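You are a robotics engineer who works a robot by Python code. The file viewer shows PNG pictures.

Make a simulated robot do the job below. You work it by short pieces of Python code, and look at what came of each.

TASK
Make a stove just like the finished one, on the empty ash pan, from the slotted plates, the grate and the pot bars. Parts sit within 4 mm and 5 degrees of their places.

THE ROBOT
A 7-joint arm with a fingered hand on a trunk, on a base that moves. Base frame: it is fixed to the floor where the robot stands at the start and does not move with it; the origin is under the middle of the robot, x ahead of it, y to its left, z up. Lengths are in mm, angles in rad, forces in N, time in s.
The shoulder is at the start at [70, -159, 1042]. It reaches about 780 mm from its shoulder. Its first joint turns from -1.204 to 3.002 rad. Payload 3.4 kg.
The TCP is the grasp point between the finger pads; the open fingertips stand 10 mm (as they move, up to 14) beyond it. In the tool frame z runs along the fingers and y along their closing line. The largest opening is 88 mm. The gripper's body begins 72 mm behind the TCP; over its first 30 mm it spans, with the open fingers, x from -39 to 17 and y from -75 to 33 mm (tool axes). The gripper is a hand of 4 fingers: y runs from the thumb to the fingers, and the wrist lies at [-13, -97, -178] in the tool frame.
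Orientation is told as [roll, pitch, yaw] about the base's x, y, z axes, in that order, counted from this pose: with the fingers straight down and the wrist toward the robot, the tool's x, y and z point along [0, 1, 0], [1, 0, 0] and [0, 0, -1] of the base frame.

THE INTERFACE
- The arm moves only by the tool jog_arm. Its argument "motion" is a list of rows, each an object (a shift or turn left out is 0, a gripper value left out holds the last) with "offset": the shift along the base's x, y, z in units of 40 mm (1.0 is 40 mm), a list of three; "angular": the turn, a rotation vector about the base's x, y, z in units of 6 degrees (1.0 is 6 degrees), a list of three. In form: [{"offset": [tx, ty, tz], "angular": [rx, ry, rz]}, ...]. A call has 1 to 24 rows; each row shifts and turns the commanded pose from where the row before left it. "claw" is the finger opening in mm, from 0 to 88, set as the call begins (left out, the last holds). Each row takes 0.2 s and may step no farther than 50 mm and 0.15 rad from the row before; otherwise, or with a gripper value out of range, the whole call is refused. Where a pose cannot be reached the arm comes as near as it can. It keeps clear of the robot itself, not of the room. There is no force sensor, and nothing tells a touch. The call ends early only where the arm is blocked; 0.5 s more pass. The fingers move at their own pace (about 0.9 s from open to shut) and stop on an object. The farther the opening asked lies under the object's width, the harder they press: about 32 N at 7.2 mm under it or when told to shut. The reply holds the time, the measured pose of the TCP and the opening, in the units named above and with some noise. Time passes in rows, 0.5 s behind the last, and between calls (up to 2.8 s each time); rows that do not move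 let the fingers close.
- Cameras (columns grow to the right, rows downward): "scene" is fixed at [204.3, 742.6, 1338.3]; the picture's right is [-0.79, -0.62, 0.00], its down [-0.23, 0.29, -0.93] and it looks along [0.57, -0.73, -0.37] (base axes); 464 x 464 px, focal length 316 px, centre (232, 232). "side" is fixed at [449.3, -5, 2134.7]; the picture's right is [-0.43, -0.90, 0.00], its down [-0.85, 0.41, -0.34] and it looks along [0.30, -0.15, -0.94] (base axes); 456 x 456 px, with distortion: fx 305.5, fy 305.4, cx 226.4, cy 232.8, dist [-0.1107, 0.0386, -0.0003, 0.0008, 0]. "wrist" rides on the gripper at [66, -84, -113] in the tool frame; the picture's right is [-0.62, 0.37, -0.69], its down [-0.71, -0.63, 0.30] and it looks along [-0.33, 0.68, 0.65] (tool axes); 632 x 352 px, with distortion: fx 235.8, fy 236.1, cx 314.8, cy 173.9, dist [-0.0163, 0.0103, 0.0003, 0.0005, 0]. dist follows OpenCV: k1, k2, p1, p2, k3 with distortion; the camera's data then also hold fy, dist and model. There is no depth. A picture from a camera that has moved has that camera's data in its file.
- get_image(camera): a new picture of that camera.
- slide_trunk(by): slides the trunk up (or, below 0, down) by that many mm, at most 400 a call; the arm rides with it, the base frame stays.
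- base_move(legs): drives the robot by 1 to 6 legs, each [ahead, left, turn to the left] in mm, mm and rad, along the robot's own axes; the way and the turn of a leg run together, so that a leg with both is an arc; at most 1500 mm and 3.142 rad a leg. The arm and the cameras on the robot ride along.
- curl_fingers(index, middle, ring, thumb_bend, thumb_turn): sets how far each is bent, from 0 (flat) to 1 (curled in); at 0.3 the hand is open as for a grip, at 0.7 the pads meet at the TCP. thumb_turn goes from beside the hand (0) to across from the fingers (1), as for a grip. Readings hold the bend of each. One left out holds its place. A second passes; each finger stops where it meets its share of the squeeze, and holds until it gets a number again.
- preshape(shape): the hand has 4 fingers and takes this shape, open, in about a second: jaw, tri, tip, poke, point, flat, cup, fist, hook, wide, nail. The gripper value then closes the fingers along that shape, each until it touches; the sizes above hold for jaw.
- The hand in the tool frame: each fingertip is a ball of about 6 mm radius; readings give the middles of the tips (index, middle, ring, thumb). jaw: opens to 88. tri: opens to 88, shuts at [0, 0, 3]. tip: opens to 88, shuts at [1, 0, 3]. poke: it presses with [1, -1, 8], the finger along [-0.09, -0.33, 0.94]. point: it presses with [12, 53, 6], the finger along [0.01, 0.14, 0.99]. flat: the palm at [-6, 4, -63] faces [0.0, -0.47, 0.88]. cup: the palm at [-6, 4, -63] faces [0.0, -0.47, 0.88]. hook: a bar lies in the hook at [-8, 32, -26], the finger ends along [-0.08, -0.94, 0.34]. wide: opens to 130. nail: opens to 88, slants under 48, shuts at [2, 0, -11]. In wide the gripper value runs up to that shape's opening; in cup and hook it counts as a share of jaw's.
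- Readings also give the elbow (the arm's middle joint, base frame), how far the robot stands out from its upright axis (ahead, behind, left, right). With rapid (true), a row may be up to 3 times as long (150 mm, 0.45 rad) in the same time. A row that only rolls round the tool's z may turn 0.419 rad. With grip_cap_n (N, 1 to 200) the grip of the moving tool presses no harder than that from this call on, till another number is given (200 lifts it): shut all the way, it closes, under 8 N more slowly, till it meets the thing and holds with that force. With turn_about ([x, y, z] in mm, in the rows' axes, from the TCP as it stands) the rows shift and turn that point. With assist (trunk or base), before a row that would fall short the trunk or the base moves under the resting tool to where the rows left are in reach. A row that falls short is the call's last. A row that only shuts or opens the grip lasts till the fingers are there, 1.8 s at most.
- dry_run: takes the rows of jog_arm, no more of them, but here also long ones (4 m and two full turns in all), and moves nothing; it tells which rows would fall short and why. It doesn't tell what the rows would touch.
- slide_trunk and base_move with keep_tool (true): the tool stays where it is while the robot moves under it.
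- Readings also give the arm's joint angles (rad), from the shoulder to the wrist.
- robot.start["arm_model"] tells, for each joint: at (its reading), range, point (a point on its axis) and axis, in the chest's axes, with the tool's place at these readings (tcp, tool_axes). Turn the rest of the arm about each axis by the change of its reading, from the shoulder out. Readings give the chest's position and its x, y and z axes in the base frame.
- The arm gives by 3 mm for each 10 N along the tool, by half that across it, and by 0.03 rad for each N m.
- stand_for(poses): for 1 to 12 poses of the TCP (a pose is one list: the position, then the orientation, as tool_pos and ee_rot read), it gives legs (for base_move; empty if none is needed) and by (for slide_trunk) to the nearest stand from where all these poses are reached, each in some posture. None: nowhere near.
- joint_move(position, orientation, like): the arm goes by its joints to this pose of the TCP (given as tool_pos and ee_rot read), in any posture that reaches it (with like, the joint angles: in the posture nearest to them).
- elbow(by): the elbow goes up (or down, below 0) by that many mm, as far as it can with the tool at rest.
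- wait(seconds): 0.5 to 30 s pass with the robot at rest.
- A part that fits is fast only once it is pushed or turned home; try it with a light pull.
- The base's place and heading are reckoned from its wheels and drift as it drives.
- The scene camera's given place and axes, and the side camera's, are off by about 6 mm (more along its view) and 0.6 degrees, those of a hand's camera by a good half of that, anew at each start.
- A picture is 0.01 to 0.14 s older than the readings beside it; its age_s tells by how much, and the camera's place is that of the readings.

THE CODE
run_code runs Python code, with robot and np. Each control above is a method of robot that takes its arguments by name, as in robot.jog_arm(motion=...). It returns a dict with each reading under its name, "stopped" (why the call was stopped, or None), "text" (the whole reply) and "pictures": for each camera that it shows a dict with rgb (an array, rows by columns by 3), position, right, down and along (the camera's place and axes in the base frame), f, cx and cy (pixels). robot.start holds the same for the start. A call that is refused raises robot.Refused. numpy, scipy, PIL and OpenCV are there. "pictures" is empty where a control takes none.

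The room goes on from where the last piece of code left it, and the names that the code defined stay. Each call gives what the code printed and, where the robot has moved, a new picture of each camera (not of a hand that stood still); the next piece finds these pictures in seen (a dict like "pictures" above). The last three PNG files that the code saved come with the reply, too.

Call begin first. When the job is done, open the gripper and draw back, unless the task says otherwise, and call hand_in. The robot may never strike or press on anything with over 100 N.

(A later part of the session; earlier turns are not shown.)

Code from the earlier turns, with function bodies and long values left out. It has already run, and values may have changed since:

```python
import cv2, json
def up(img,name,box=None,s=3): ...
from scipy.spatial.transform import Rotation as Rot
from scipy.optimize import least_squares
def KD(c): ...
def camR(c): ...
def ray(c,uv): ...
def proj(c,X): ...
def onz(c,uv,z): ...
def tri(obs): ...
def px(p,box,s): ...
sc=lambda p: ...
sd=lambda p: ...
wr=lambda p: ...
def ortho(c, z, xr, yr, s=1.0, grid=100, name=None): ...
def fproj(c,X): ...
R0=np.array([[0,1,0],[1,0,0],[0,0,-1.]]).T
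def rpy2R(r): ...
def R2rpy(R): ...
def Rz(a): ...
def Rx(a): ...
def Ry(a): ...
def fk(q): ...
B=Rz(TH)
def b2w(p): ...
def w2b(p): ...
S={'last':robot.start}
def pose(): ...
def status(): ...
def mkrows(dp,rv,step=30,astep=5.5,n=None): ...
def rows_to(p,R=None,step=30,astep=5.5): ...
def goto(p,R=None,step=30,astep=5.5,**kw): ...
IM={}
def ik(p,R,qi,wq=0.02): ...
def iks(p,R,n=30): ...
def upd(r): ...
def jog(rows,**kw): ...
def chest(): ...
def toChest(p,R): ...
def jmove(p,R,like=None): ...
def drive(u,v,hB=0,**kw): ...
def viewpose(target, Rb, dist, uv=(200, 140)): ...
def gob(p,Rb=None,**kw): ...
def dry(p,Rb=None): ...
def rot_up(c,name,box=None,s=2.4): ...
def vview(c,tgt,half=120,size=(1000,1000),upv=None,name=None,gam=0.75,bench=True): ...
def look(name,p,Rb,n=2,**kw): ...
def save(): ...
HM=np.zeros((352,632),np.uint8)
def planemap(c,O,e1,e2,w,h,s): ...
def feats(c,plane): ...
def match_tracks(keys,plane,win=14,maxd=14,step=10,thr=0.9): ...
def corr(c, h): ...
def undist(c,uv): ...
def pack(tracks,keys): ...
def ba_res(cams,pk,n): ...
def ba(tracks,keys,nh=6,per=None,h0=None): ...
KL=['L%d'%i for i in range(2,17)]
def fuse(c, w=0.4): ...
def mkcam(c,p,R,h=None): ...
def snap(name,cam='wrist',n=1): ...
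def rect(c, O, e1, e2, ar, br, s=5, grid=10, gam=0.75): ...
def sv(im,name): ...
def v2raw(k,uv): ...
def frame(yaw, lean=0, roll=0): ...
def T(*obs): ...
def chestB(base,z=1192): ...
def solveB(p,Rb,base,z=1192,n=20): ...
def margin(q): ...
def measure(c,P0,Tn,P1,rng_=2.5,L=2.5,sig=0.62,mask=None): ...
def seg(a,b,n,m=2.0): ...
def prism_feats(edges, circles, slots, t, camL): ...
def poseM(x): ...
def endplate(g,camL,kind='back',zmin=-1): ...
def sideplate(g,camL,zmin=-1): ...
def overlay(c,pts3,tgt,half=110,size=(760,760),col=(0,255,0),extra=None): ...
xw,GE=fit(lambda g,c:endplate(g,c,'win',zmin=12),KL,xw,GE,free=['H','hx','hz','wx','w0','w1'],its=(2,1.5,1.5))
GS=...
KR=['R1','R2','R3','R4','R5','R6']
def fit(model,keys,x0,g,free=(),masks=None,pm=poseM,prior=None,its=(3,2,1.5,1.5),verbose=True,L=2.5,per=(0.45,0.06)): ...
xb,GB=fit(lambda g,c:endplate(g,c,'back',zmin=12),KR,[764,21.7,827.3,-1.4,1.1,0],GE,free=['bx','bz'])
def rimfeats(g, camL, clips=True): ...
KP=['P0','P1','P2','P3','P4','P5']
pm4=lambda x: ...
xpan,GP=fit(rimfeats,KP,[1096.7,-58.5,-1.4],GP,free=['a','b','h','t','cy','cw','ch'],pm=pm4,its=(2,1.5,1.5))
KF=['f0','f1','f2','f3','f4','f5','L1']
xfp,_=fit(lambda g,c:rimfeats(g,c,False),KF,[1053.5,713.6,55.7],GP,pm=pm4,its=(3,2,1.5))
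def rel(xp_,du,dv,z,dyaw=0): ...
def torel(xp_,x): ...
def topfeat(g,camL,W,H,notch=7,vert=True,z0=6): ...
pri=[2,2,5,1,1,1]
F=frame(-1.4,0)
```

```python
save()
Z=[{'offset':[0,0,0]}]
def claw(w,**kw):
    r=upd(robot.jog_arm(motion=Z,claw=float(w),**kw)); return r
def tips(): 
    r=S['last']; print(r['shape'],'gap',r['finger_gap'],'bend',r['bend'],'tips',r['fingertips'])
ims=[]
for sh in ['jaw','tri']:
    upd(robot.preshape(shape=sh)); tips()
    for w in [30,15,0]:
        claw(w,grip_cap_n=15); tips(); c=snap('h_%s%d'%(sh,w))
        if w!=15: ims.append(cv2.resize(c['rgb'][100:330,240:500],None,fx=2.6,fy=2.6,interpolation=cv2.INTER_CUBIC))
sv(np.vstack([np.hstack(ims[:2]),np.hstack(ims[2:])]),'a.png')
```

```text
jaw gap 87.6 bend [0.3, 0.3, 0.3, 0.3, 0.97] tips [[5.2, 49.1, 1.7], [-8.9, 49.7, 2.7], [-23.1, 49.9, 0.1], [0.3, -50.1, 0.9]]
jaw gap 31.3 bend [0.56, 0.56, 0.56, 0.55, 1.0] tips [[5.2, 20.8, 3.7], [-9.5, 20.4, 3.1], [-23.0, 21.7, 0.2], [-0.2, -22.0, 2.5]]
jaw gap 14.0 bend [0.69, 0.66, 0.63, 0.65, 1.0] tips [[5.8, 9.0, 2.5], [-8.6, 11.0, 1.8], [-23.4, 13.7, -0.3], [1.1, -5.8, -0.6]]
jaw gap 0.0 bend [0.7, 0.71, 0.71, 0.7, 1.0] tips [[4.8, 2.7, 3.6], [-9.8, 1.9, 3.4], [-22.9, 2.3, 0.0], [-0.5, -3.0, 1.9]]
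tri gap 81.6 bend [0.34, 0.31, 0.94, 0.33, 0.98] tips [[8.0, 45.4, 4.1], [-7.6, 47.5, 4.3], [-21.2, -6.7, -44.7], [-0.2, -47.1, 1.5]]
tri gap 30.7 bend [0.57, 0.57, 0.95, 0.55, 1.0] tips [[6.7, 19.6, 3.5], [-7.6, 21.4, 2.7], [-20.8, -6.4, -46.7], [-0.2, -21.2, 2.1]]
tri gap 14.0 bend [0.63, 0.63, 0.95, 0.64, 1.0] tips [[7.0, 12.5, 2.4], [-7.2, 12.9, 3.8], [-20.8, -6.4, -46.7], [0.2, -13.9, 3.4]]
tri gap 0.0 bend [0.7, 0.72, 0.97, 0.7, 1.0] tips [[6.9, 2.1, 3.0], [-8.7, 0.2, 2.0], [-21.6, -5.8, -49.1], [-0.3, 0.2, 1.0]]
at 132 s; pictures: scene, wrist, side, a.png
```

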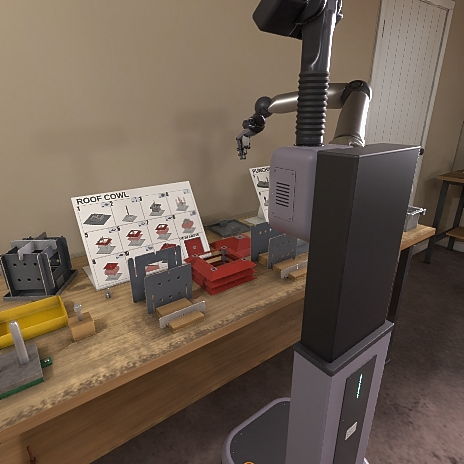

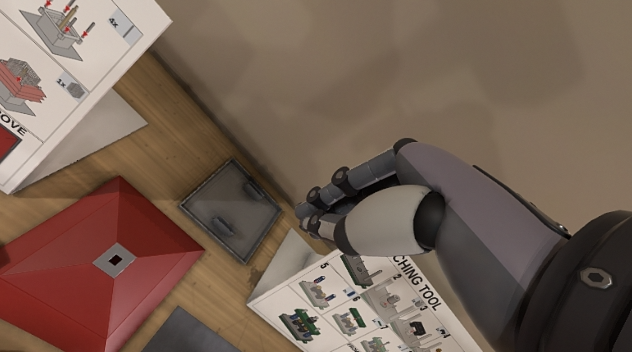

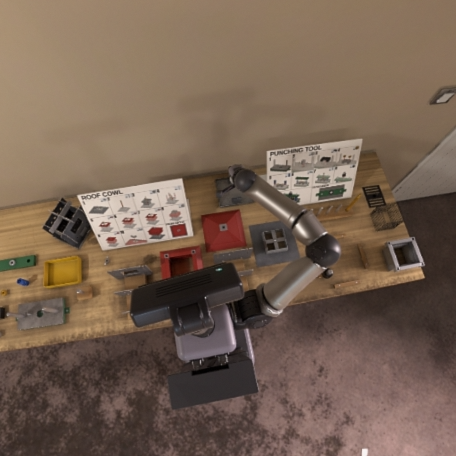

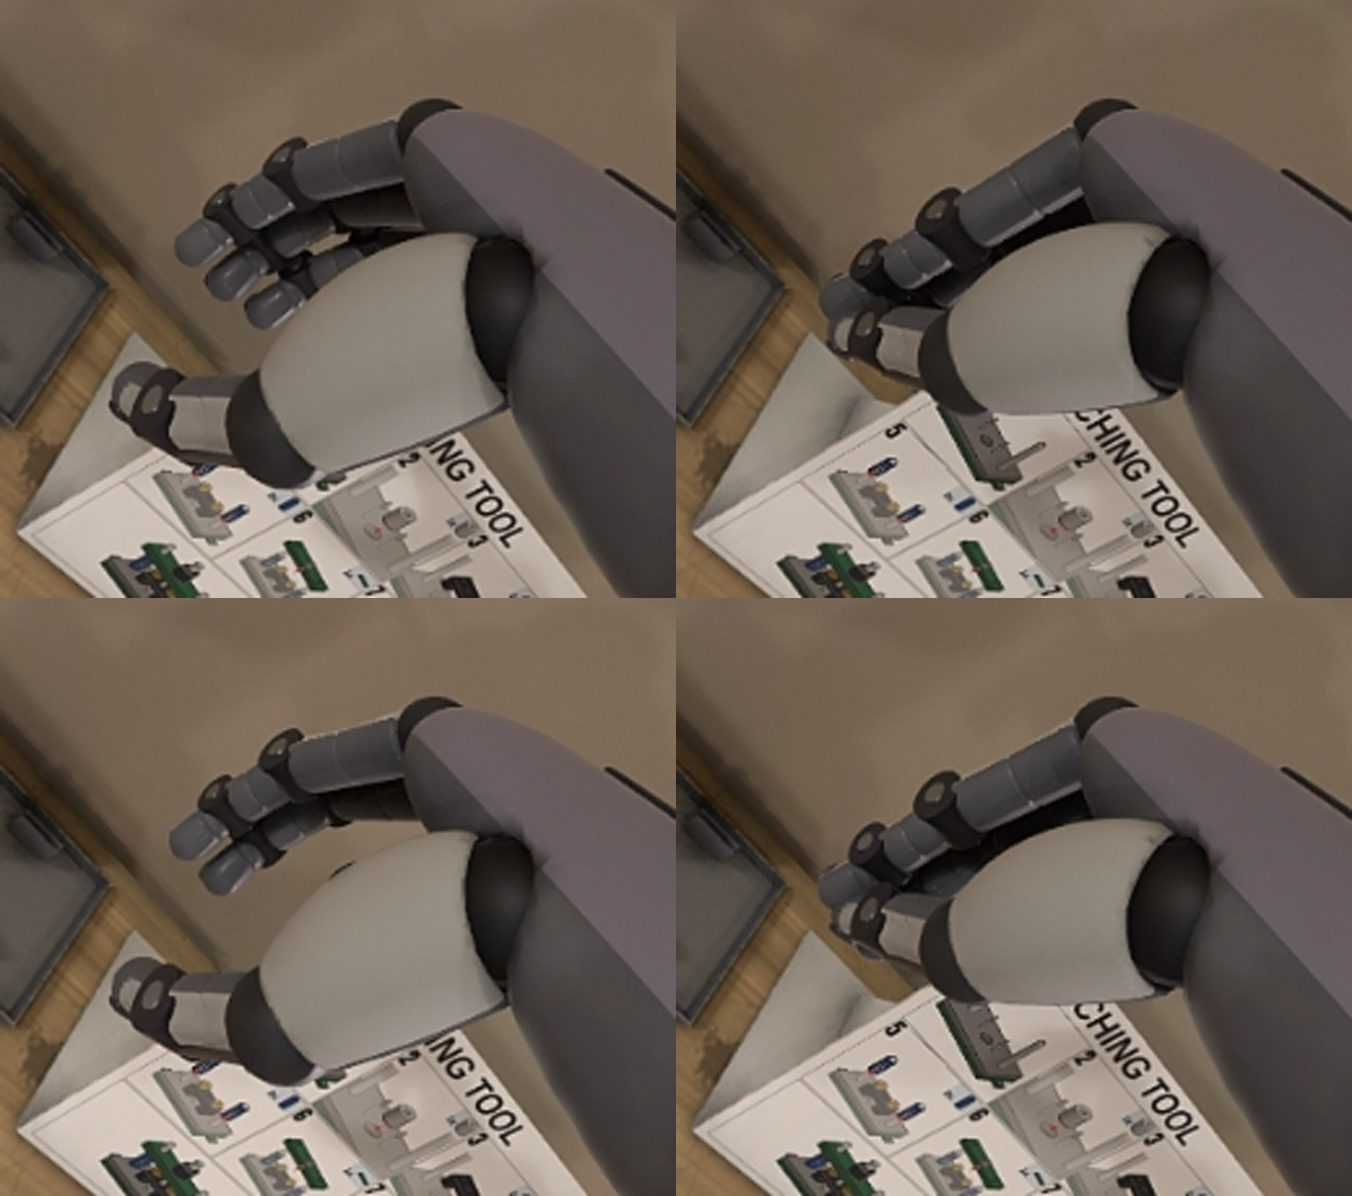

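```python
claw(34,grip_cap_n=200); tips()
print(dry([860,20,1110],Rz(90)@R0))
r=gob([860,20,1110],Rz(90)@R0); status()
snap('B0',n=2)
print(dry([800,20,1080],Rz(178.6)@R0))
```

```text
tri gap 32.2 bend [0.54, 0.55, 0.95, 0.56, 1.0] tips [[8.5, 23.2, 4.3], [-6.5, 22.1, 4.5], [-20.3, -5.8, -47.2], [0.4, -23.8, 3.3]]
every row is in reach
fingertips at the last pose, as now bent (base frame): [[833.0, -184.0, 1107.0], [848.0, -188.0, 1107.0], [853.0, -220.0, 1158.0], [828.0, -232.0, 1108.0]]
t 137.5 tcp [ 833.6 -208.9 1112.4] bench [ 859.18   18.47 1112.4 ] rpyB [ 0.   -0.17 90.07] gap 32.4 
 q [ 2.38  1.09  0.9   1.84 -0.67 -1.19 -1.06] elbowB [ 621.87 -226.74 1287.7 ] base [465.2, 53.8, -0.271] chest z 1192.4
every row is in reach
fingertips at the last pose, as now bent (base frame): [[754.0, -193.0, 1074.0], [758.0, -179.0, 1074.0], [790.0, -174.0, 1126.0], [801.0, -199.0, 1076.0]]
at 137 s; pictures: scene, wrist, side
```

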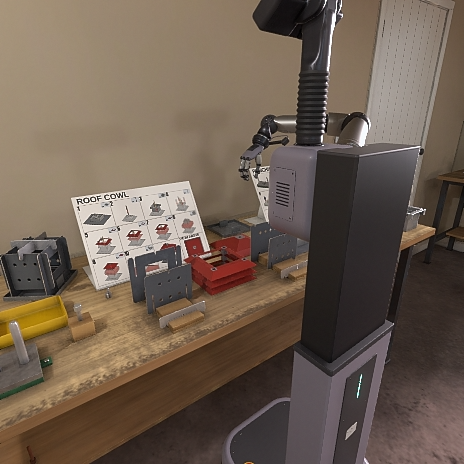

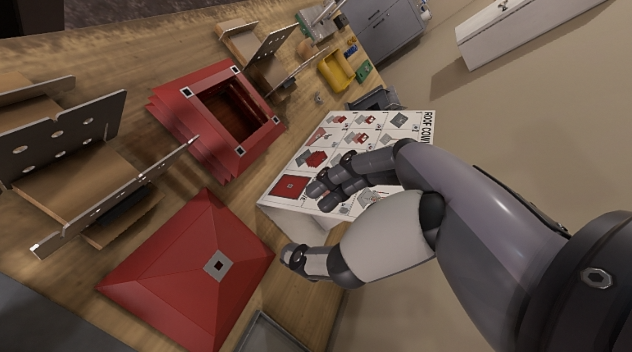

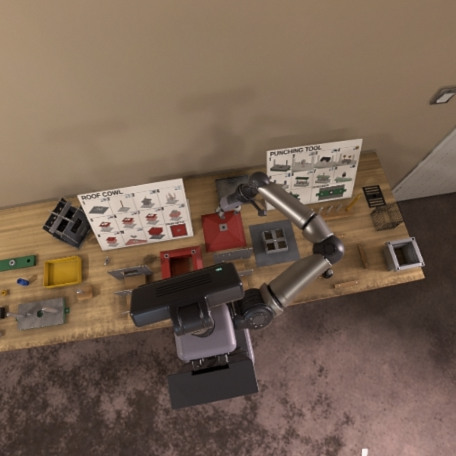

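```python
HM30=np.zeros((352,632),np.uint8)
cv2.fillPoly(HM30,[np.array([(302,185),(320,165),(345,148),(395,132),(430,138),(480,158),(570,215),(632,200),(632,352),(490,352),(440,268),(360,293),(335,290),(300,282),(274,262),(278,240),(300,236),(330,240),(318,215),(302,205)])],255)
look('B1',[830,20,1060],Rz(140)@R0)
look('B2',[800,20,1040],Rz(178.6)@R0)
look('B3',[765,22,1005],Rz(178.6)@R0)
GB.update(bx=24,bz=105)
x,_=fit(lambda g,c:endplate(g,c,'back',zmin=12),['B0','B1','B2','B3'],xb,GB,masks=HM30,its=(6,4,2.5,1.5,1.5))
sv(np.hstack([overlay(S['cam'][k],S['feat'][k][0],b2w([765,22,900])) for k in ['B1','B3']]),'a.png')
```

```text
t 140.5 tcp [ 807.1 -199.5 1058.3] bench [ 831.14   20.54 1058.3 ] rpyB [  0.29  -0.17 139.8 ] gap 32.4 
 q [ 2.14  0.91  0.96  1.74 -0.62 -1.54 -1.82] elbowB [ 672.37 -195.3  1281.7 ] base [465.2, 53.8, -0.271] chest z 1192.4
t 143.2 tcp [ 777.3 -193.1 1040.5] bench [ 800.7    18.85 1040.5 ] rpyB [ -0.06   0.4  178.71] gap 32.4 
 q [ 2.08  0.81  1.02  1.84 -0.77 -1.74 -2.24] elbowB [ 694.19 -171.61 1280.6 ] base [465.2, 53.8, -0.271] chest z 1191.6
t 144.8 tcp [ 742.9 -180.2 1006.5] bench [ 764.12   22.22 1006.5 ] rpyB [ -0.46   0.   178.59] gap 32.4 
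 q [ 2.06  0.87  0.97  2.   -0.83 -1.62 -2.19] elbowB [ 684.8 -186.2 1269.4] base [465.2, 53.8, -0.271] chest z 1191.6
pose [759.25  21.72 827.    -1.52   1.25   0.03] +- [0.3  0.3  0.39 0.05 0.05 0.06] {}
   {'B0': (45, 0.03), 'B1': (72, 0.02), 'B2': (63, 0.09), 'B3': (67, 0.09)}
at 145 s; pictures: scene, wrist, side, a.png
```

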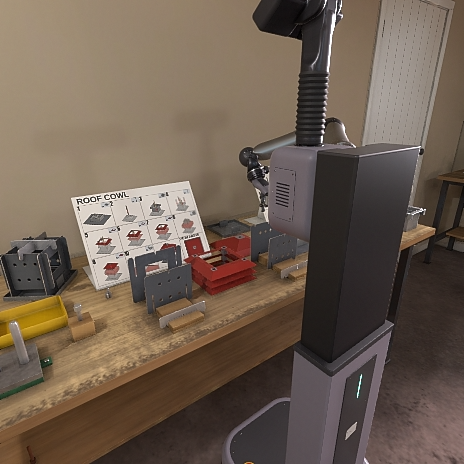

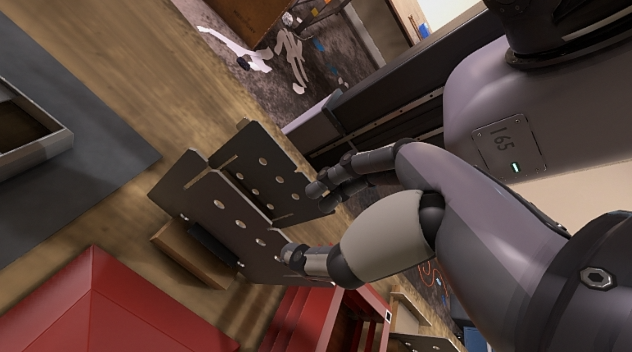

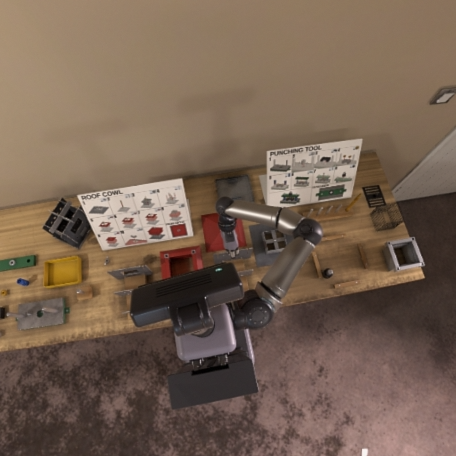

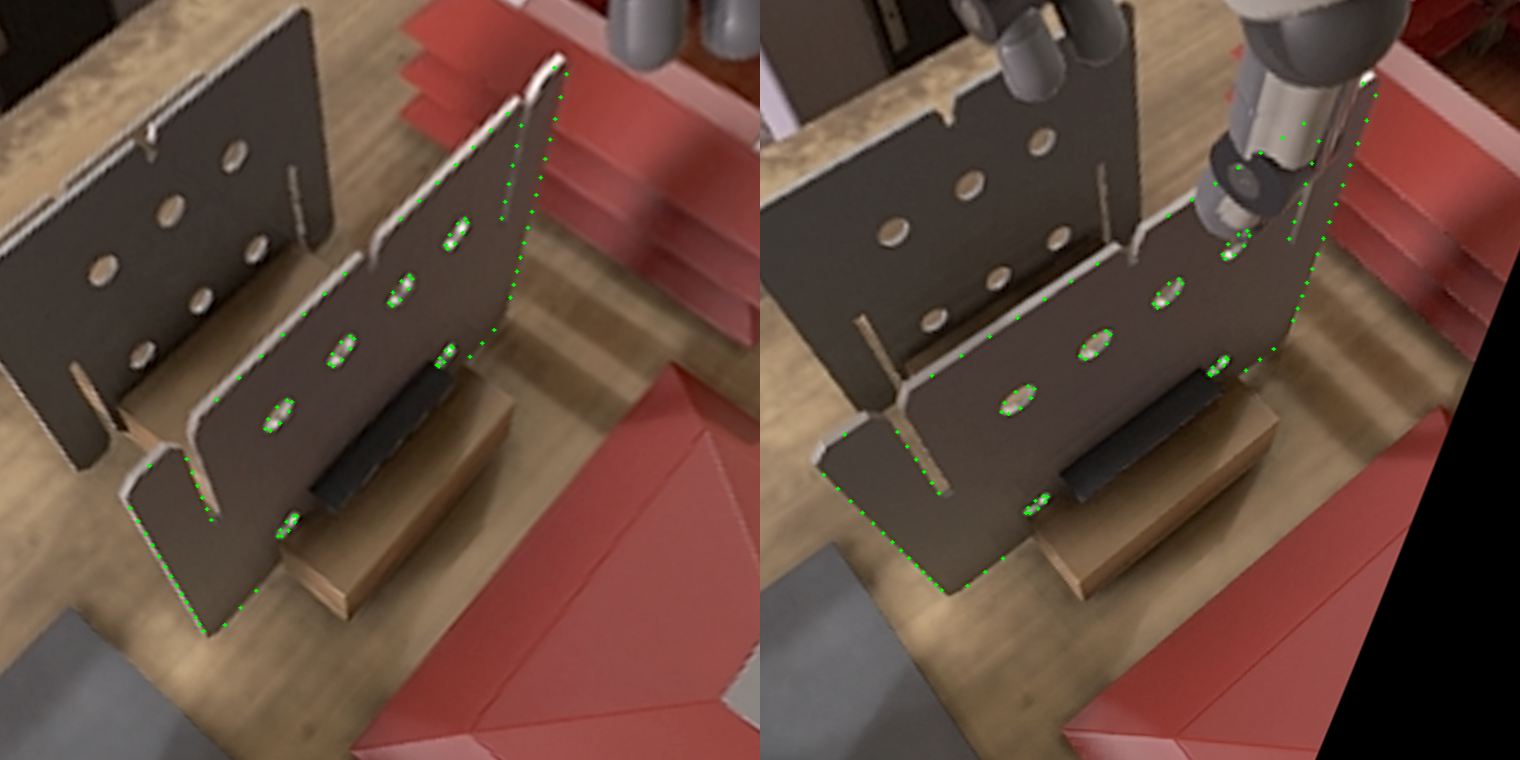

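```python
g=lambda k:cv2.cvtColor(IM[k]['rgb'][0:150,0:200],cv2.COLOR_RGB2GRAY).astype(np.float32)
for k in ['h_jaw15','h_jaw0','h_tri30','h_tri15','h_tri0']: print(k,np.round(cv2.phaseCorrelate(g('h_jaw30'),g(k))[0],2),IM[k]['tp'],IM[k]['tcp'])
def est():
    c=snap('_'); return w2b(c['tp']),B.T@c['tR']
def mv(dp,rv=(0,0,0),step=30,astep=5.5,n=None,**kw):
    # bench-frame shift (mm) and turn (deg)
    return jog(mkrows(b2w(dp),np.radians(b2w(rv)),step,astep,n),**kw)
def to(p,Rb=None,step=30,astep=5.5,frm=None,**kw):
    p0,Rc=est() if frm is None else frm
    rv=np.zeros(3) if Rb is None else np.degrees(Rot.from_matrix(Rb@Rc.T).as_rotvec())
    return mv(np.array(p)-p0,rv,step,astep,**kw)
def show():
    p,R=est(); r=S['last']; print('t',r['t'],'est',p,np.degrees(R2rpy(R)),'gap',r['finger_gap'],'q',np.array(r['joint angles']),'elb',w2b(r['elbow']).round())
xb1=x
Rg=Rz(178.5)@R0
to([760.8,21.7,985],Rg); show()
to([760.8,21.7,950],Rg,step=10); show()
c=snap('B4'); up(c['rgb'],'a.png',(130,100,450,340),3.5)
```

```text
h_jaw15 [-0.01 -0.  ] [ 911.5  -268.25 1169.85] [ 910.9 -267.5 1169.5]
h_jaw0 [-0.05 -0.01] [ 911.5  -268.25 1169.85] [ 910.9 -267.5 1169.5]
h_tri30 [-0.    0.01] [ 911.5  -268.25 1169.85] [ 910.9 -267.5 1169.5]
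h_tri15 [-0.02  0.02] [ 911.5  -268.25 1169.85] [ 910.9 -267.5 1169.5]
h_tri0 [-0.02  0.01] [ 911.5  -268.25 1169.85] [ 910.9 -267.5 1169.5]
t 145.5 est [761.02  21.42 985.01] [  0.3   -0.01 178.15] gap 32.4 q [ 2.03  0.87  0.94  2.01 -0.87 -1.57 -2.19] elb [ 691. -187. 1264.]
t 146.7 est [760.56  20.08 948.72] [  0.24   0.03 178.68] gap 32.4 q [ 1.94  0.85  0.92  2.   -0.94 -1.51 -2.21] elb [ 697. -184. 1245.]
at 147 s; pictures: scene, wrist, side, a.png
```

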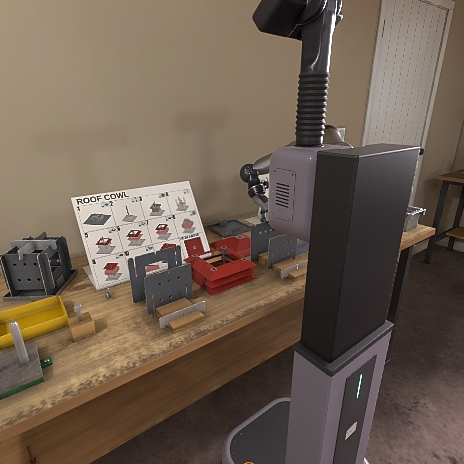

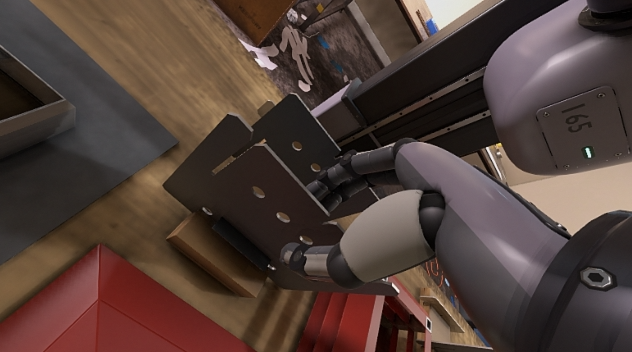

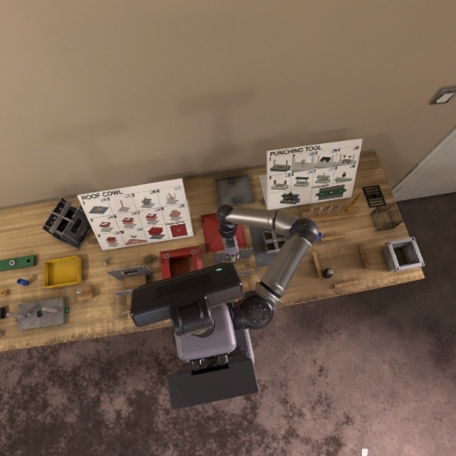

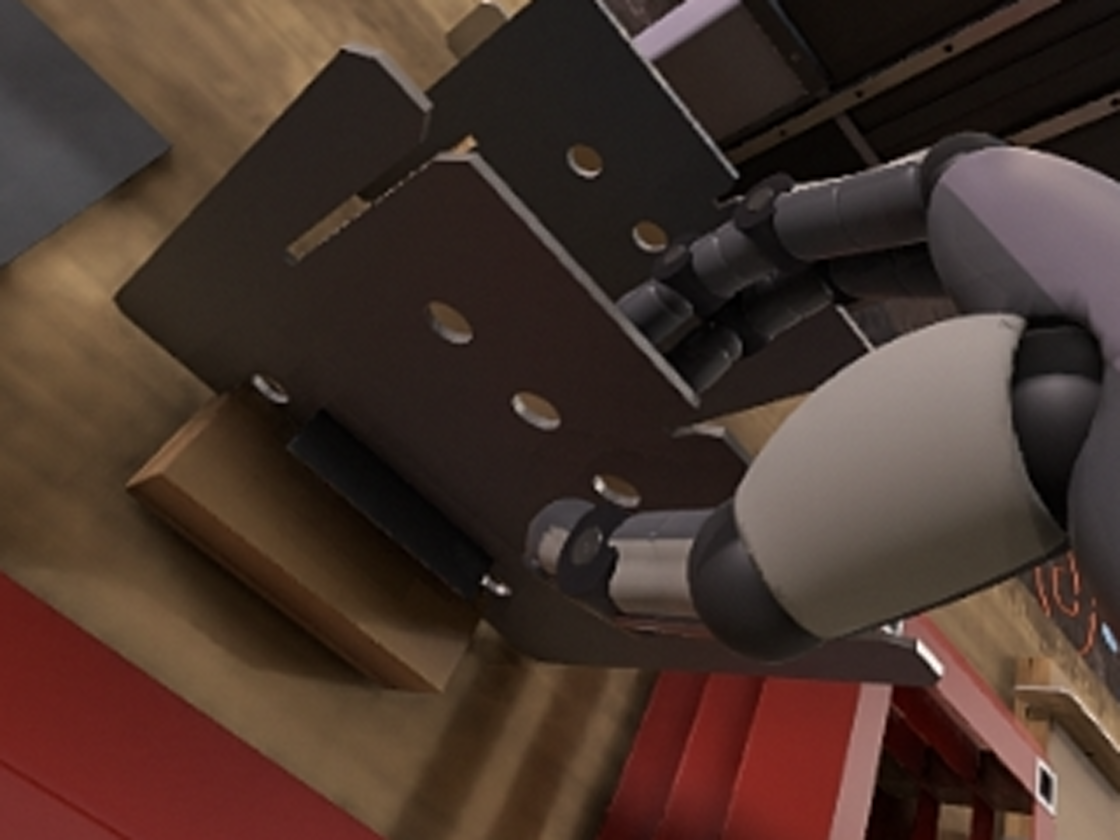

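```python
LX=np.array([[0,1,0],[-1,0,0],[0,0,1.]]).T
def RotP(x): return Rz(x[3])@Ry(x[4])@Rx(x[5])
def pmh(x,c):
    A=c['tR']@R0.T; return c['tp']+A@np.array(x[:3]),A@RotP(x)@LX
def angs(R): return Rot.from_matrix(R).as_euler('ZYX',degrees=True)
def b2hand(xb_,c):
    A=B.T@c['tR']@R0.T; p=A.T@(np.array(xb_[:3])-w2b(c['tp'])); R=A.T@RotP(xb_)
    a=angs(R)
    if abs(a[0])>90: a=angs(R@Rz(180))
    return np.r_[p,a]
def hand2b(xh,c):
    A=B.T@c['tR']@R0.T; return np.r_[w2b(c['tp'])+A@np.array(xh[:3]),angs(A@RotP(xh))]
backm=lambda g,c:endplate(g,c,'back',zmin=12)
x0=b2hand(xb1,IM['B4']);print(x0)
xh,_=fit(backm,['B4'],x0,GB,masks=HM30,pm=pmh,per=None)
```

```text
[   1.4    -2.12 -121.71   -0.19   -1.28   -0.27]
pose [   1.2    -1.2  -121.45   -0.25   -1.22   -0.19] +- [0.1  0.11 0.22 0.07 0.07 0.06] {}
   {'B4': (60, 0.08)}
at 147 s; pictures: none, as the robot has not moved
```

```python
mv([0.3,0.8,0])
claw(10); tips()
claw(0); tips()
c=snap('B5',n=2)
HM0=np.zeros((352,632),np.uint8)
cv2.fillPoly(HM0,[np.array([(290,207),(303,188),(335,163),(395,132),(430,138),(480,158),(570,215),(632,200),(632,352),(490,352),(440,256),(350,262),(325,250),(296,238)])],255)
xh,_=fit(backm,['B5'],xh,GB,masks=HM0,pm=pmh,per=None,its=(5,3,2,1.5))
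print(hand2b(xh,c)); show()
sv(overlay(c,S['feat']['B5'][0],b2w([760,22,905]),half=110),'a.png')
```

```text
tri gap 8.2 bend [0.69, 0.69, 0.96, 0.67, 1.0] tips [[6.9, 7.8, 2.9], [-7.9, 7.8, 2.0], [-21.5, -5.9, -48.0], [-0.7, -7.1, 0.9]]
tri gap 0.2 bend [0.7, 0.71, 0.97, 0.73, 1.0] tips [[7.2, 3.5, 3.0], [-7.8, 4.8, 3.4], [-20.5, -5.9, -49.8], [0.0, -4.0, 1.9]]
pose [   1.93    0.11 -120.98    0.11   -0.56   -0.21] +- [0.1  0.1  0.17 0.06 0.06 0.06] {}
   {'B5': (70, 0.08)}
[759.01  21.41 826.77 178.77  -0.57  -0.03]
t 149.8 est [760.97  21.86 947.75] [  0.18  -0.01 178.67] gap 0.2 q [ 1.94  0.85  0.92  1.99 -0.94 -1.51 -2.21] elb [ 696. -181. 1246.]
at 150 s; pictures: scene, wrist, side, a.png
```

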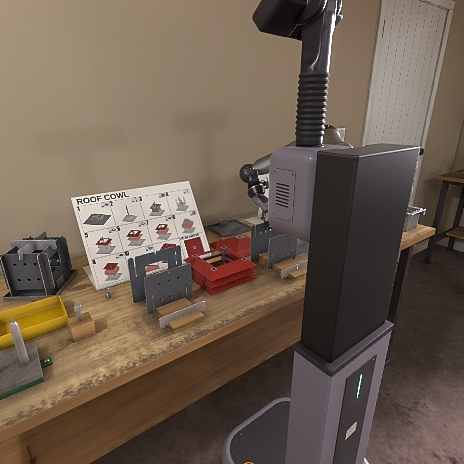

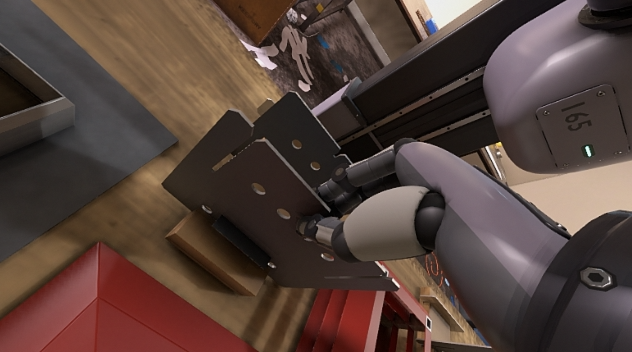

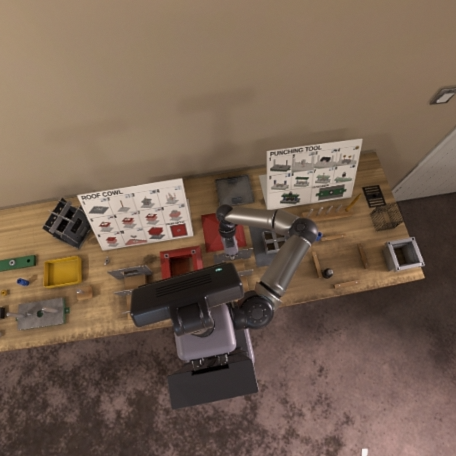

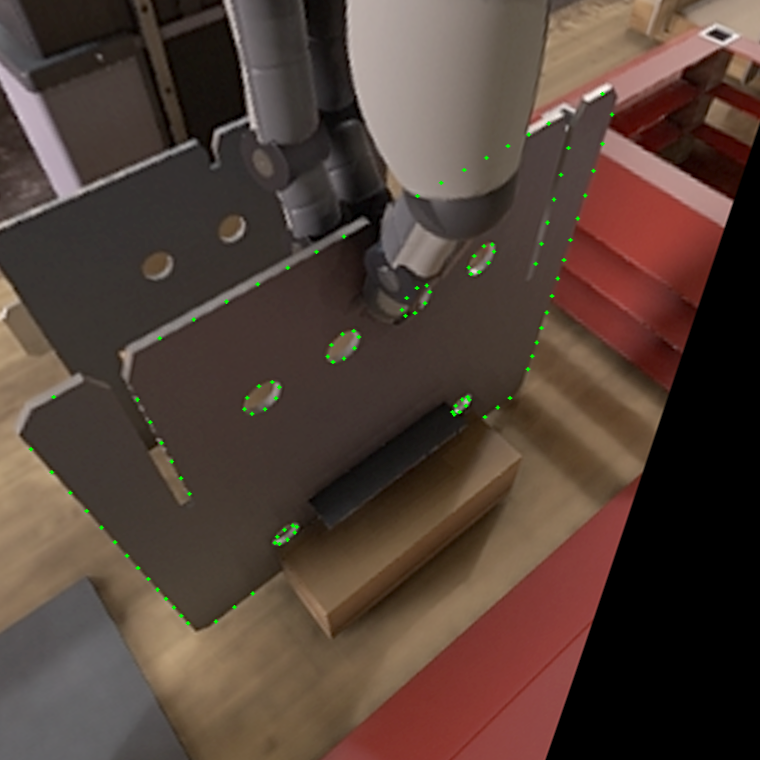

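```python
mv([0,0,12],step=4)
c=snap('B6'); xh,_=fit(backm,['B6'],xh,GB,masks=HM0,pm=pmh,per=None,its=(5,3,2,1.5)); print(hand2b(xh,c))
if abs(xh[2]+121)<3:
    mv([0,0,45],step=8)
    backf=lambda g,c:endplate(g,c,'back')
    c=snap('B7'); xh,_=fit(backf,['B7'],xh,GB,masks=HM0,pm=pmh,per=None,its=(5,3,2,1.5)); print(hand2b(xh,c)); tips()
```

```text
pose [   1.1    -0.15 -121.38   -0.33   -0.04   -0.28] +- [0.09 0.1  0.16 0.06 0.06 0.06] {}
   {'B6': (75, 0.09)}
[759.1   20.97 839.84 178.38  -0.04  -0.02]
pose [  -3.24    1.8  -118.48    0.45    1.21    0.8 ] +- [0.14 0.1  0.26 0.11 0.07 0.07] {}
   {'B7': (42, 0.11)}
[763.98  19.82 886.38 179.13   1.25   0.89]
tri gap 0.2 bend [0.7, 0.7, 1.0, 0.73, 1.0] tips [[6.2, 5.3, 2.7], [-7.8, 4.8, 3.4], [-20.8, -2.7, -54.6], [0.1, -2.9, 1.7]]
at 153 s; pictures: scene, wrist, side
```

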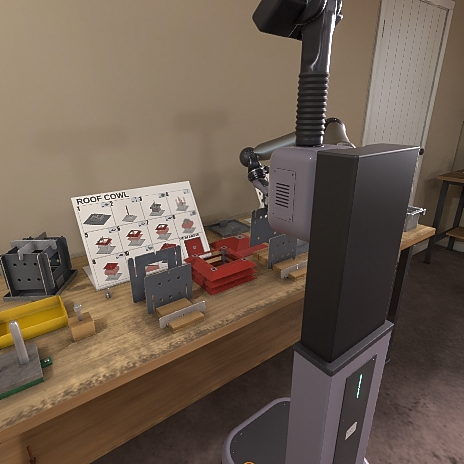

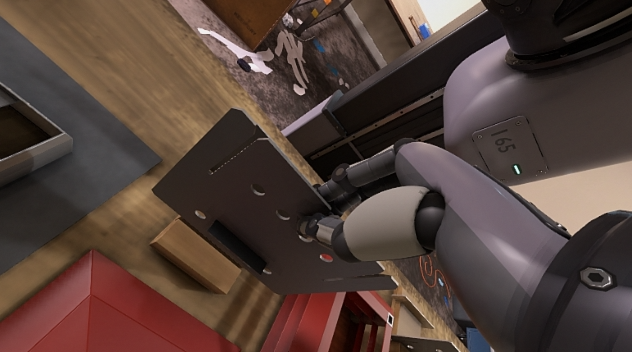

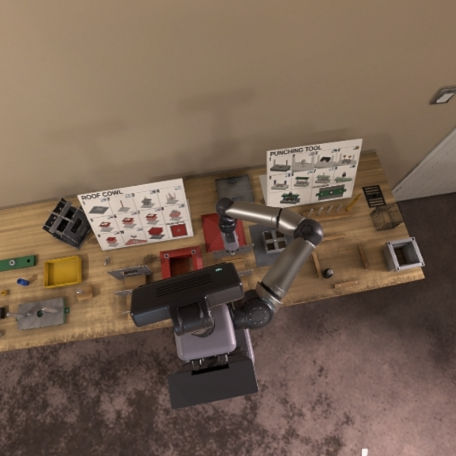

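```python
def score(model,g,key,x,pm,mask):
    c=IM[key];O,R=pm(x,c) if pm.__code__.co_argcount==2 else pm(x)
    a,t,b=model(g,R.T@(c['position']-O));a=a@R.T+O
    u,n,w=measure(c,a,t@R.T,b@R.T+O,2.0,mask=mask);e=((fproj(c,a)-u)*n).sum(1)
    return (w*np.exp(-(e/1.0)**2)).sum()
def leaned(x,dl,dr=0,gz=None):
    # turn the part about the pinch point (tool origin, 3 mm down)
    Pv=np.array([0,0,-3.]);Rr=Ry(dl)@Rx(dr); return np.r_[Pv+Rr@(np.array(x[:3])-Pv),angs(Rr@RotP(x))]
def handfit(model,g,key,x0,mask,leans=(0,),rolls=(0,),**kw):
    if len(leans)*len(rolls)>1:
        cs=[leaned(x0,l,r) for l in leans for r in rolls];sc_=[score(model,g,key,x,pmh,mask) for x in cs];x0=cs[int(np.argmax(sc_))]
    return fit(model,[key],x0,g,masks=mask,pm=pmh,per=None,its=(3,2,1.5,1.5),**kw)[0]
xh0=np.array([1.1,-0.15,-121.38,-0.33,-0.04,-0.28])
xh=handfit(backf,GB,'B7',xh0,HM0,leans=np.arange(-4,12,.7)); print(hand2b(xh,IM['B7']))
upd(robot.wait(seconds=3)); tips()
c=snap('B8'); xh=handfit(backf,GB,'B8',xh,HM0,leans=np.arange(-2,4,.7))
sv(overlay(c,S['feat']['B8'][0],c['tp']-[0,0,50],half=110),'a.png')
```

```text
pose [  -7.36    1.39 -121.03    0.16    4.03    0.46] +- [0.07 0.09 0.15 0.06 0.05 0.06] {}
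   {'B7': (77, 0.1)}
[768.11  20.13 883.83 178.85   4.07   0.56]
tri gap 0.2 bend [0.7, 0.7, 1.0, 0.73, 1.0] tips [[7.0, 4.1, 3.0], [-7.4, 5.1, 3.1], [-20.8, -2.7, -54.6], [0.1, -2.9, 1.7]]
pose [  -7.61    1.39 -121.01    0.52    4.12    0.48] +- [0.07 0.09 0.14 0.06 0.05 0.06] {}
   {'B8': (81, 0.1)}
at 156 s; pictures: scene, wrist, side, a.png
```

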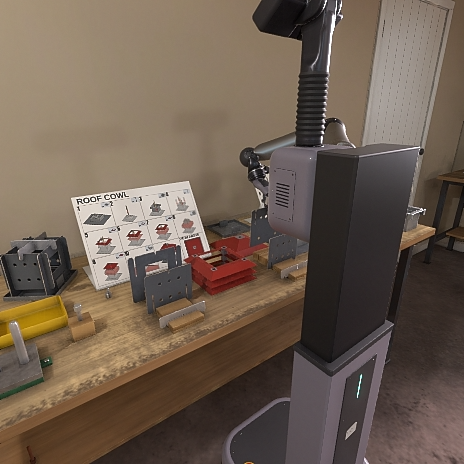

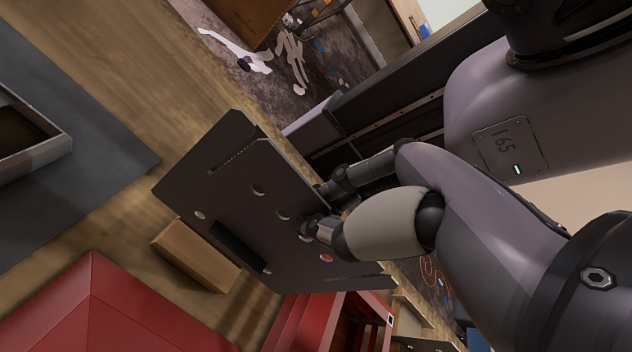

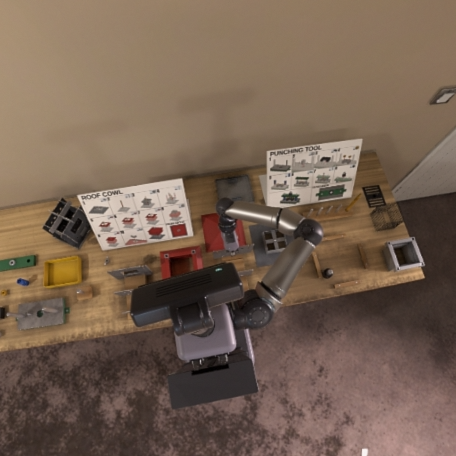

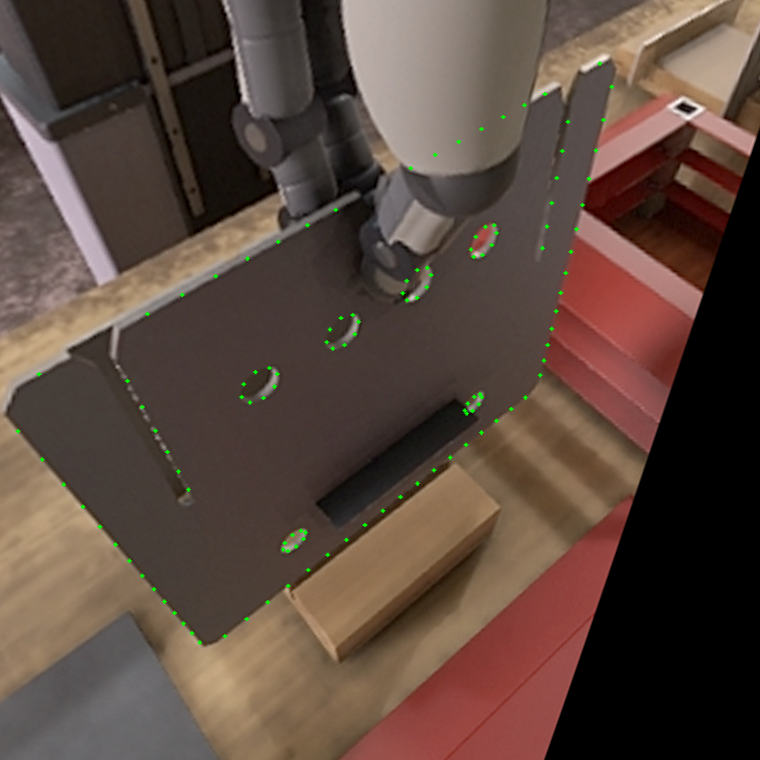

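```python
to([800,20,1110],step=20); show()
to([860,10,1110],Rz(90)@R0,step=15,astep=4); show()
to([930,-20,1100],Rz(-1.5)@R0,step=15,astep=4); show()
c=snap('B9'); xh=handfit(backf,GB,'B9',xh,HM0,leans=np.arange(-4,5,.7),rolls=(-1,0,1)); tips()
```

```text
t 158.2 est [ 799.17   20.21 1110.61] [  0.12  -0.02 178.66] gap 0.2 q [ 2.19  0.8   1.09  1.78 -0.66 -1.89 -2.2 ] elb [ 686. -170. 1307.]
t 163.2 est [ 860.12   10.2  1110.49] [-0.13  0.08 90.46] gap 0.2 q [ 2.4   1.1   0.87  1.84 -0.67 -1.21 -1.09] elb [ 617. -226. 1287.]
t 168.3 est [ 931.13  -20.67 1098.96] [ 0.2  -0.21 -1.58] gap 0.2 q [ 2.76  0.85  0.43  2.07 -1.58 -0.8   1.04] elb [ 600. -189. 1363.]
pose [  -8.77    1.77 -121.12    3.36    4.35    0.96] +- [0.07 0.09 0.15 0.06 0.04 0.06] {}
   {'B9': (82, 0.03)}
tri gap 0.2 bend [0.71, 0.71, 1.0, 0.73, 1.0] tips [[7.0, 4.1, 3.0], [-8.2, 4.7, 2.8], [-20.8, -2.7, -54.6], [0.0, -4.3, 2.1]]
at 168 s; pictures: scene, wrist, side
```

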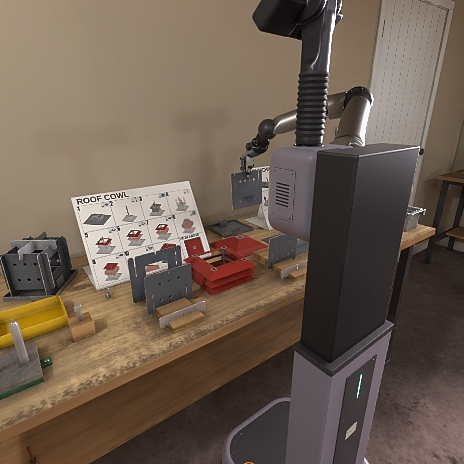

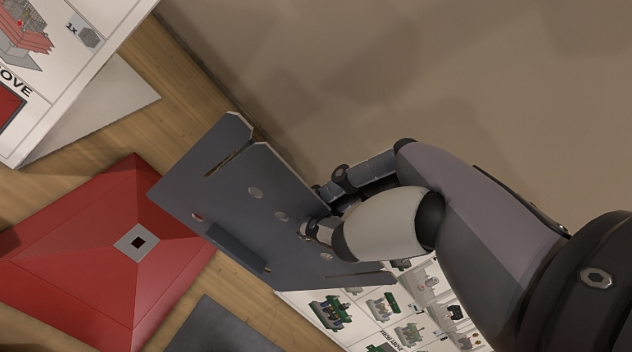

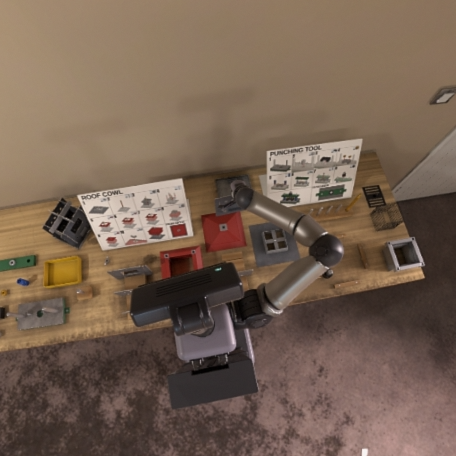

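```python
def handfor(xt,xh):
    # bench pose of the TCP that puts the held part (xh in the hand) at xt
    A=RotP(xt)@RotP(xh).T; return np.array(xt[:3])-A@np.array(xh[:3]),A@R0
xt=rel(xpan,50,0,880); p,Rb=handfor(xt,xh); print(xt,p,np.degrees(R2rpy(Rb)))
print(dry(p,Rb)); 
to([1080,-58,1060],Rb,step=15,astep=2); show()
print(dry(handfor(rel(xpan,50,0,818),xh)[0],Rb))
to(p,Rb,step=10); show()
c=snap('B10',n=2); xh=handfit(backf,GB,'B10',xh,HM0,leans=np.arange(-3,4,.7),rolls=(-1,0,1)); print(torel(xpan,hand2b(xh,c)))
up(c['rgb'],'a.png',(60,80,420,352),3.3)
```

```text
[np.float64(1146.3923272359395), np.float64(-59.47104207604138), 880, np.float64(-1.4754156789315087), 0, 0] [1145.81  -59.71 1001.45] [-0.7  -4.4  -4.77]
every row is in reach
fingertips at the last pose, as now bent (base frame): [[1095.0, -354.0, 999.0], [1091.0, -368.0, 999.0], [1075.0, -375.0, 1056.0], [1085.0, -359.0, 999.0]]
t 171.5 est [1078.84  -57.64 1058.73] [-1.09 -4.07 -5.02] gap 0.2 q [ 2.26  0.62  0.56  1.42 -1.46 -0.61  0.83] elb [ 701. -141. 1324.]
every row is in reach
fingertips at the last pose, as now bent (base frame): [[1095.0, -354.0, 938.0], [1092.0, -369.0, 938.0], [1076.0, -376.0, 995.0], [1086.0, -359.0, 938.0]]
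t 173.8 est [1146.14  -61.19 1002.68] [-0.32 -4.66 -4.64] gap 0.2 q [ 1.91  0.47  0.7   0.96 -1.28 -0.56  0.56] elb [ 755. -101. 1253.]
pose [  -9.96    0.52 -121.26    3.16    4.71    0.35] +- [0.1  0.12 0.18 0.07 0.05 0.07] {}
   {'B10': (80, 0.1)}
[ 49.72  -1.89 881.01  -0.03   0.07  -0.23]
at 174 s; pictures: scene, wrist, side, a.png
```

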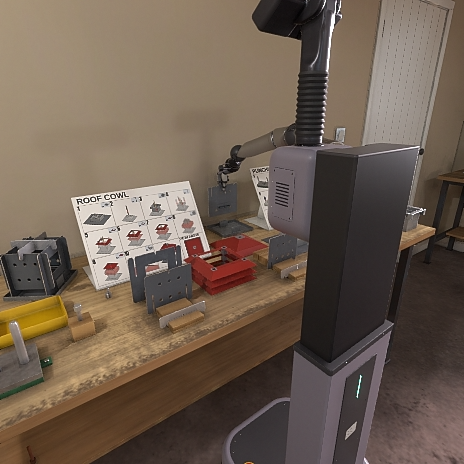

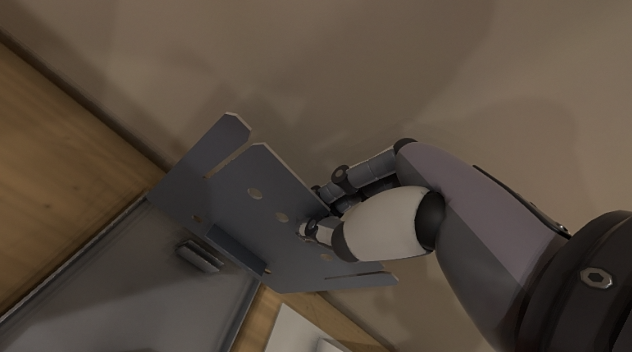

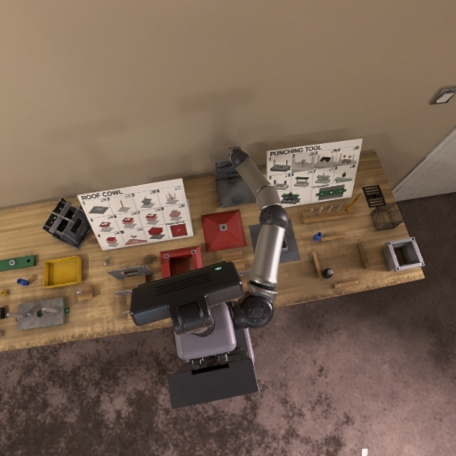

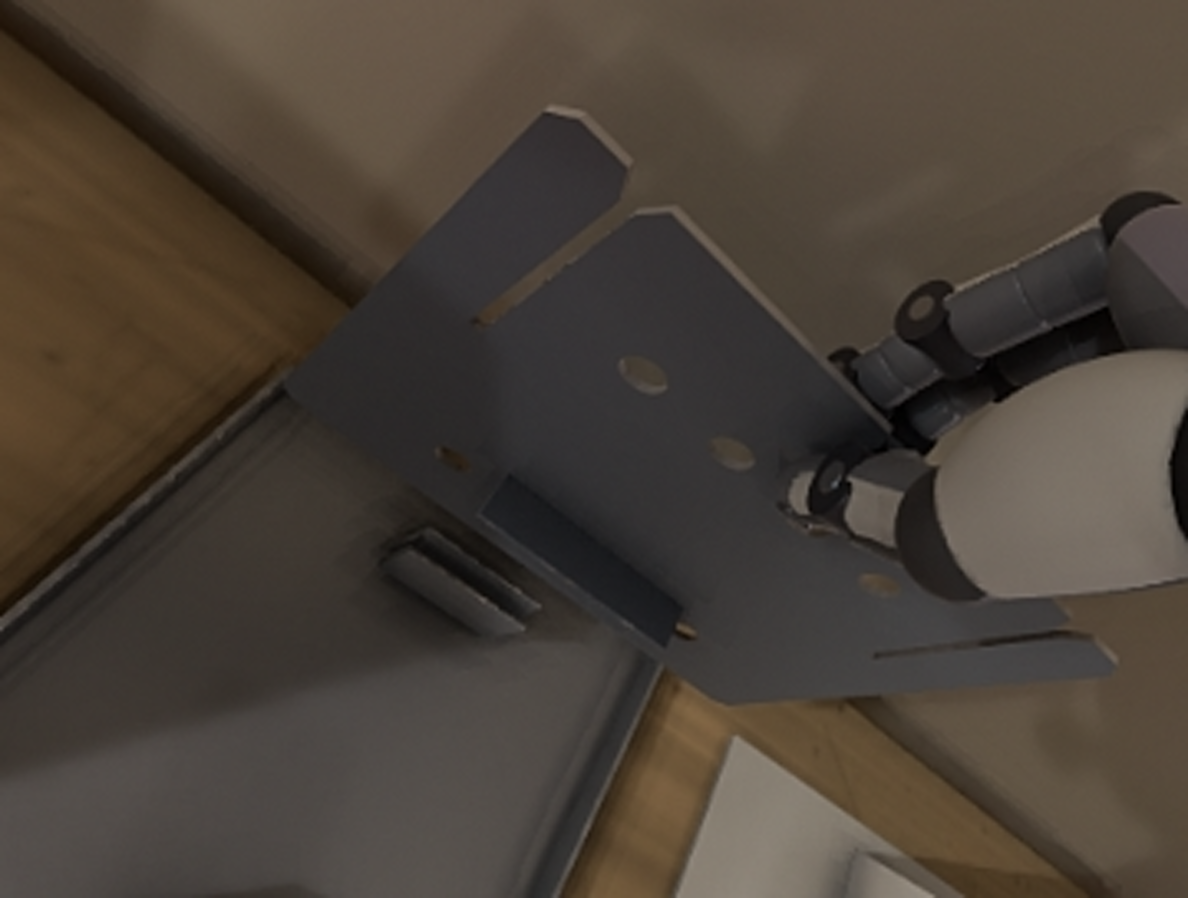

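```python
def silmask(c,O,R,W,H,base,dil=5,z0=0):
    m=base.copy(); t=np.linspace(0,1,12)[:,None]
    cs=np.array([[-W/2,0,z0],[W/2,0,z0],[W/2,0,H],[-W/2,0,H]]);pp=np.vstack([cs[i]+t*(cs[(i+1)%4]-cs[i]) for i in range(4)])
    uv=fproj(c,pp@R.T+O);m2=np.zeros_like(m);cv2.fillPoly(m2,[np.round(uv[uv[:,0]>-5000]).astype(np.int32)],255)
    return np.maximum(m,cv2.dilate(m2,np.ones((2*dil+1,2*dil+1),np.uint8)))
def locM(x): # pose of a part in the pan's local frame (x: du,dv,z abs,yaw,lean,roll)
    return LX.T@np.array([x[0],x[1],x[2]-820]),LX.T@RotP(x)@LX
PLACED={}   # name -> (model,g,xrel)
def hidden(P_,camL,skip=None,m=3):
    h=np.zeros(len(P_),bool)
    for nm,(mod,g,xr) in PLACED.items():
        if nm==skip: continue
        O,R=locM(xr);a=R.T@(camL-O);b=(P_-O)@R
        t=a[1]/(a[1]-b[:,1]+1e-9);q=a+t[:,None]*(b-a)
        h|=(t>0)&(t<1)&(abs(q[:,0])<g['W']/2+m)&(q[:,2]>-m)&(q[:,2]<g['H']+m)|((abs(b[:,1])<3)&(abs(b[:,0])<g['W']/2+m)&(b[:,2]>-m)&(b[:,2]<g['H']+m))
    return h
def scene_model(g,camL,parts=True):
    a,t,b=rimfeats(g,camL,clips=True);k=~hidden(a,camL)&~hidden(b,camL);A=[a[k]];Tt=[t[k]];Bb=[b[k]]
    if parts:
      for nm,(mod,gg,xr) in PLACED.items():
        O,R=locM(xr);a,t,b=mod(gg,R.T@(camL-O));a=a@R.T+O;t=t@R.T;b=b@R.T+O
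        k=~hidden(a,camL,nm)&(a[:,2]>16);A.append(a[k]);Tt.append(t[k]);Bb.append(b[k])
    return np.vstack(A),np.vstack(Tt),np.vstack(Bb)
pm6=lambda x:poseM([x[0],x[1],x[2],x[3],x[4],x[5]])
def relpose(key,model,g,xh,mask,leans=(0,),rolls=(0,),verbose=False,pic=None,parts=True,half=120):
    c=IM[key]; xh=handfit(model,g,key,xh,mask,leans,rolls,verbose=verbose); fp=S['feat'][key][0]
    O,R=pmh(xh,c); m=silmask(c,O,R,g['W'],g['H'],mask)
    xp_,_=fit(lambda g,cl:scene_model(g,cl,parts),[key],xpan,GP,masks=m,pm=pm4,prior=[.2,.2,.03],its=(2.5,1.5,1.5),verbose=verbose,per=(0.55,0.07))
    cc=S['cam'][key]; Rc=camR(c);Rn=camR(cc)
    O2=cc['position']+Rn.T@Rc@(O-c['position']);R2=Rn.T@Rc@R
    xb_=np.r_[w2b(O2),angs(B.T@R2@LX.T)]
    xr=torel(xp_,xb_); raw=torel(xpan,hand2b(xh,c))
    print('hand',xh,'\n rel',xr,' (readings only',raw,')')
    if pic:
        f2=S['feat'][key][0];uv=fproj(cc,f2).astype(int);ok=(uv[:,0]>=0)&(uv[:,0]<632)&(uv[:,1]>=0)&(uv[:,1]<352);ok[ok]=m[uv[ok,1],uv[ok,0]]==0
        fp2=cc['position']+(fp-c['position'])@Rc.T@Rn
        sv(overlay(cc,fp2,O2+[0,0,20],half,size=(900,800),extra=[(f2[ok],(255,60,60))]),pic)
    return xh,xr
def correct(xh,xr,xt,step=5,astep=1.5,**kw):
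    # move so that the held part goes from xr to xt (both relative to the pan)
    p0,R0_=handfor(xr,xh);p1,R1=handfor(xt,xh);Y=Rz(xpan[2])
    dp=Y@(p1-p0);rv=Y@np.degrees(Rot.from_matrix(R1@R0_.T).as_rotvec());print('  move',dp,rv)
    return mv(dp,rv,step,astep,**kw)
xh,xr=relpose('B10',backf,GB,xh,HM0,verbose=True)
correct(xh,xr,[50,0,855,0,0,0])
snap('B11',n=2); xh,xr=relpose('B11',backf,GB,xh,HM0,pic='a.png')
```

```text
pose [  -9.94    0.51 -121.3     3.15    4.71    0.35] +- [0.1  0.12 0.18 0.07 0.05 0.07] {}
   {'B10': (80, 0.1)}
pose [1096.37  -58.26   -1.48] +- [0.19 0.19 0.03] {}
   {'B10': (29, 0.09)}
hand [  -9.94    0.51 -121.3     3.15    4.71    0.35] 
 rel [ 50.15  -1.01 880.72  -0.03   0.05  -0.18]  (readings only [ 49.74  -1.9  880.97  -0.05   0.07  -0.23] )
  move [ -0.24   0.64 -25.72] [ 0.18 -0.05  0.03]
hand [  -9.89    0.68 -121.31    3.18    4.68    0.44] 
 rel [ 50.    -0.53 854.74  -0.02  -0.07  -0.22]  (readings only [ 50.58  -0.22 854.57   0.    -0.1   -0.2 ] )
at 175 s; pictures: scene, wrist, side, a.png
```

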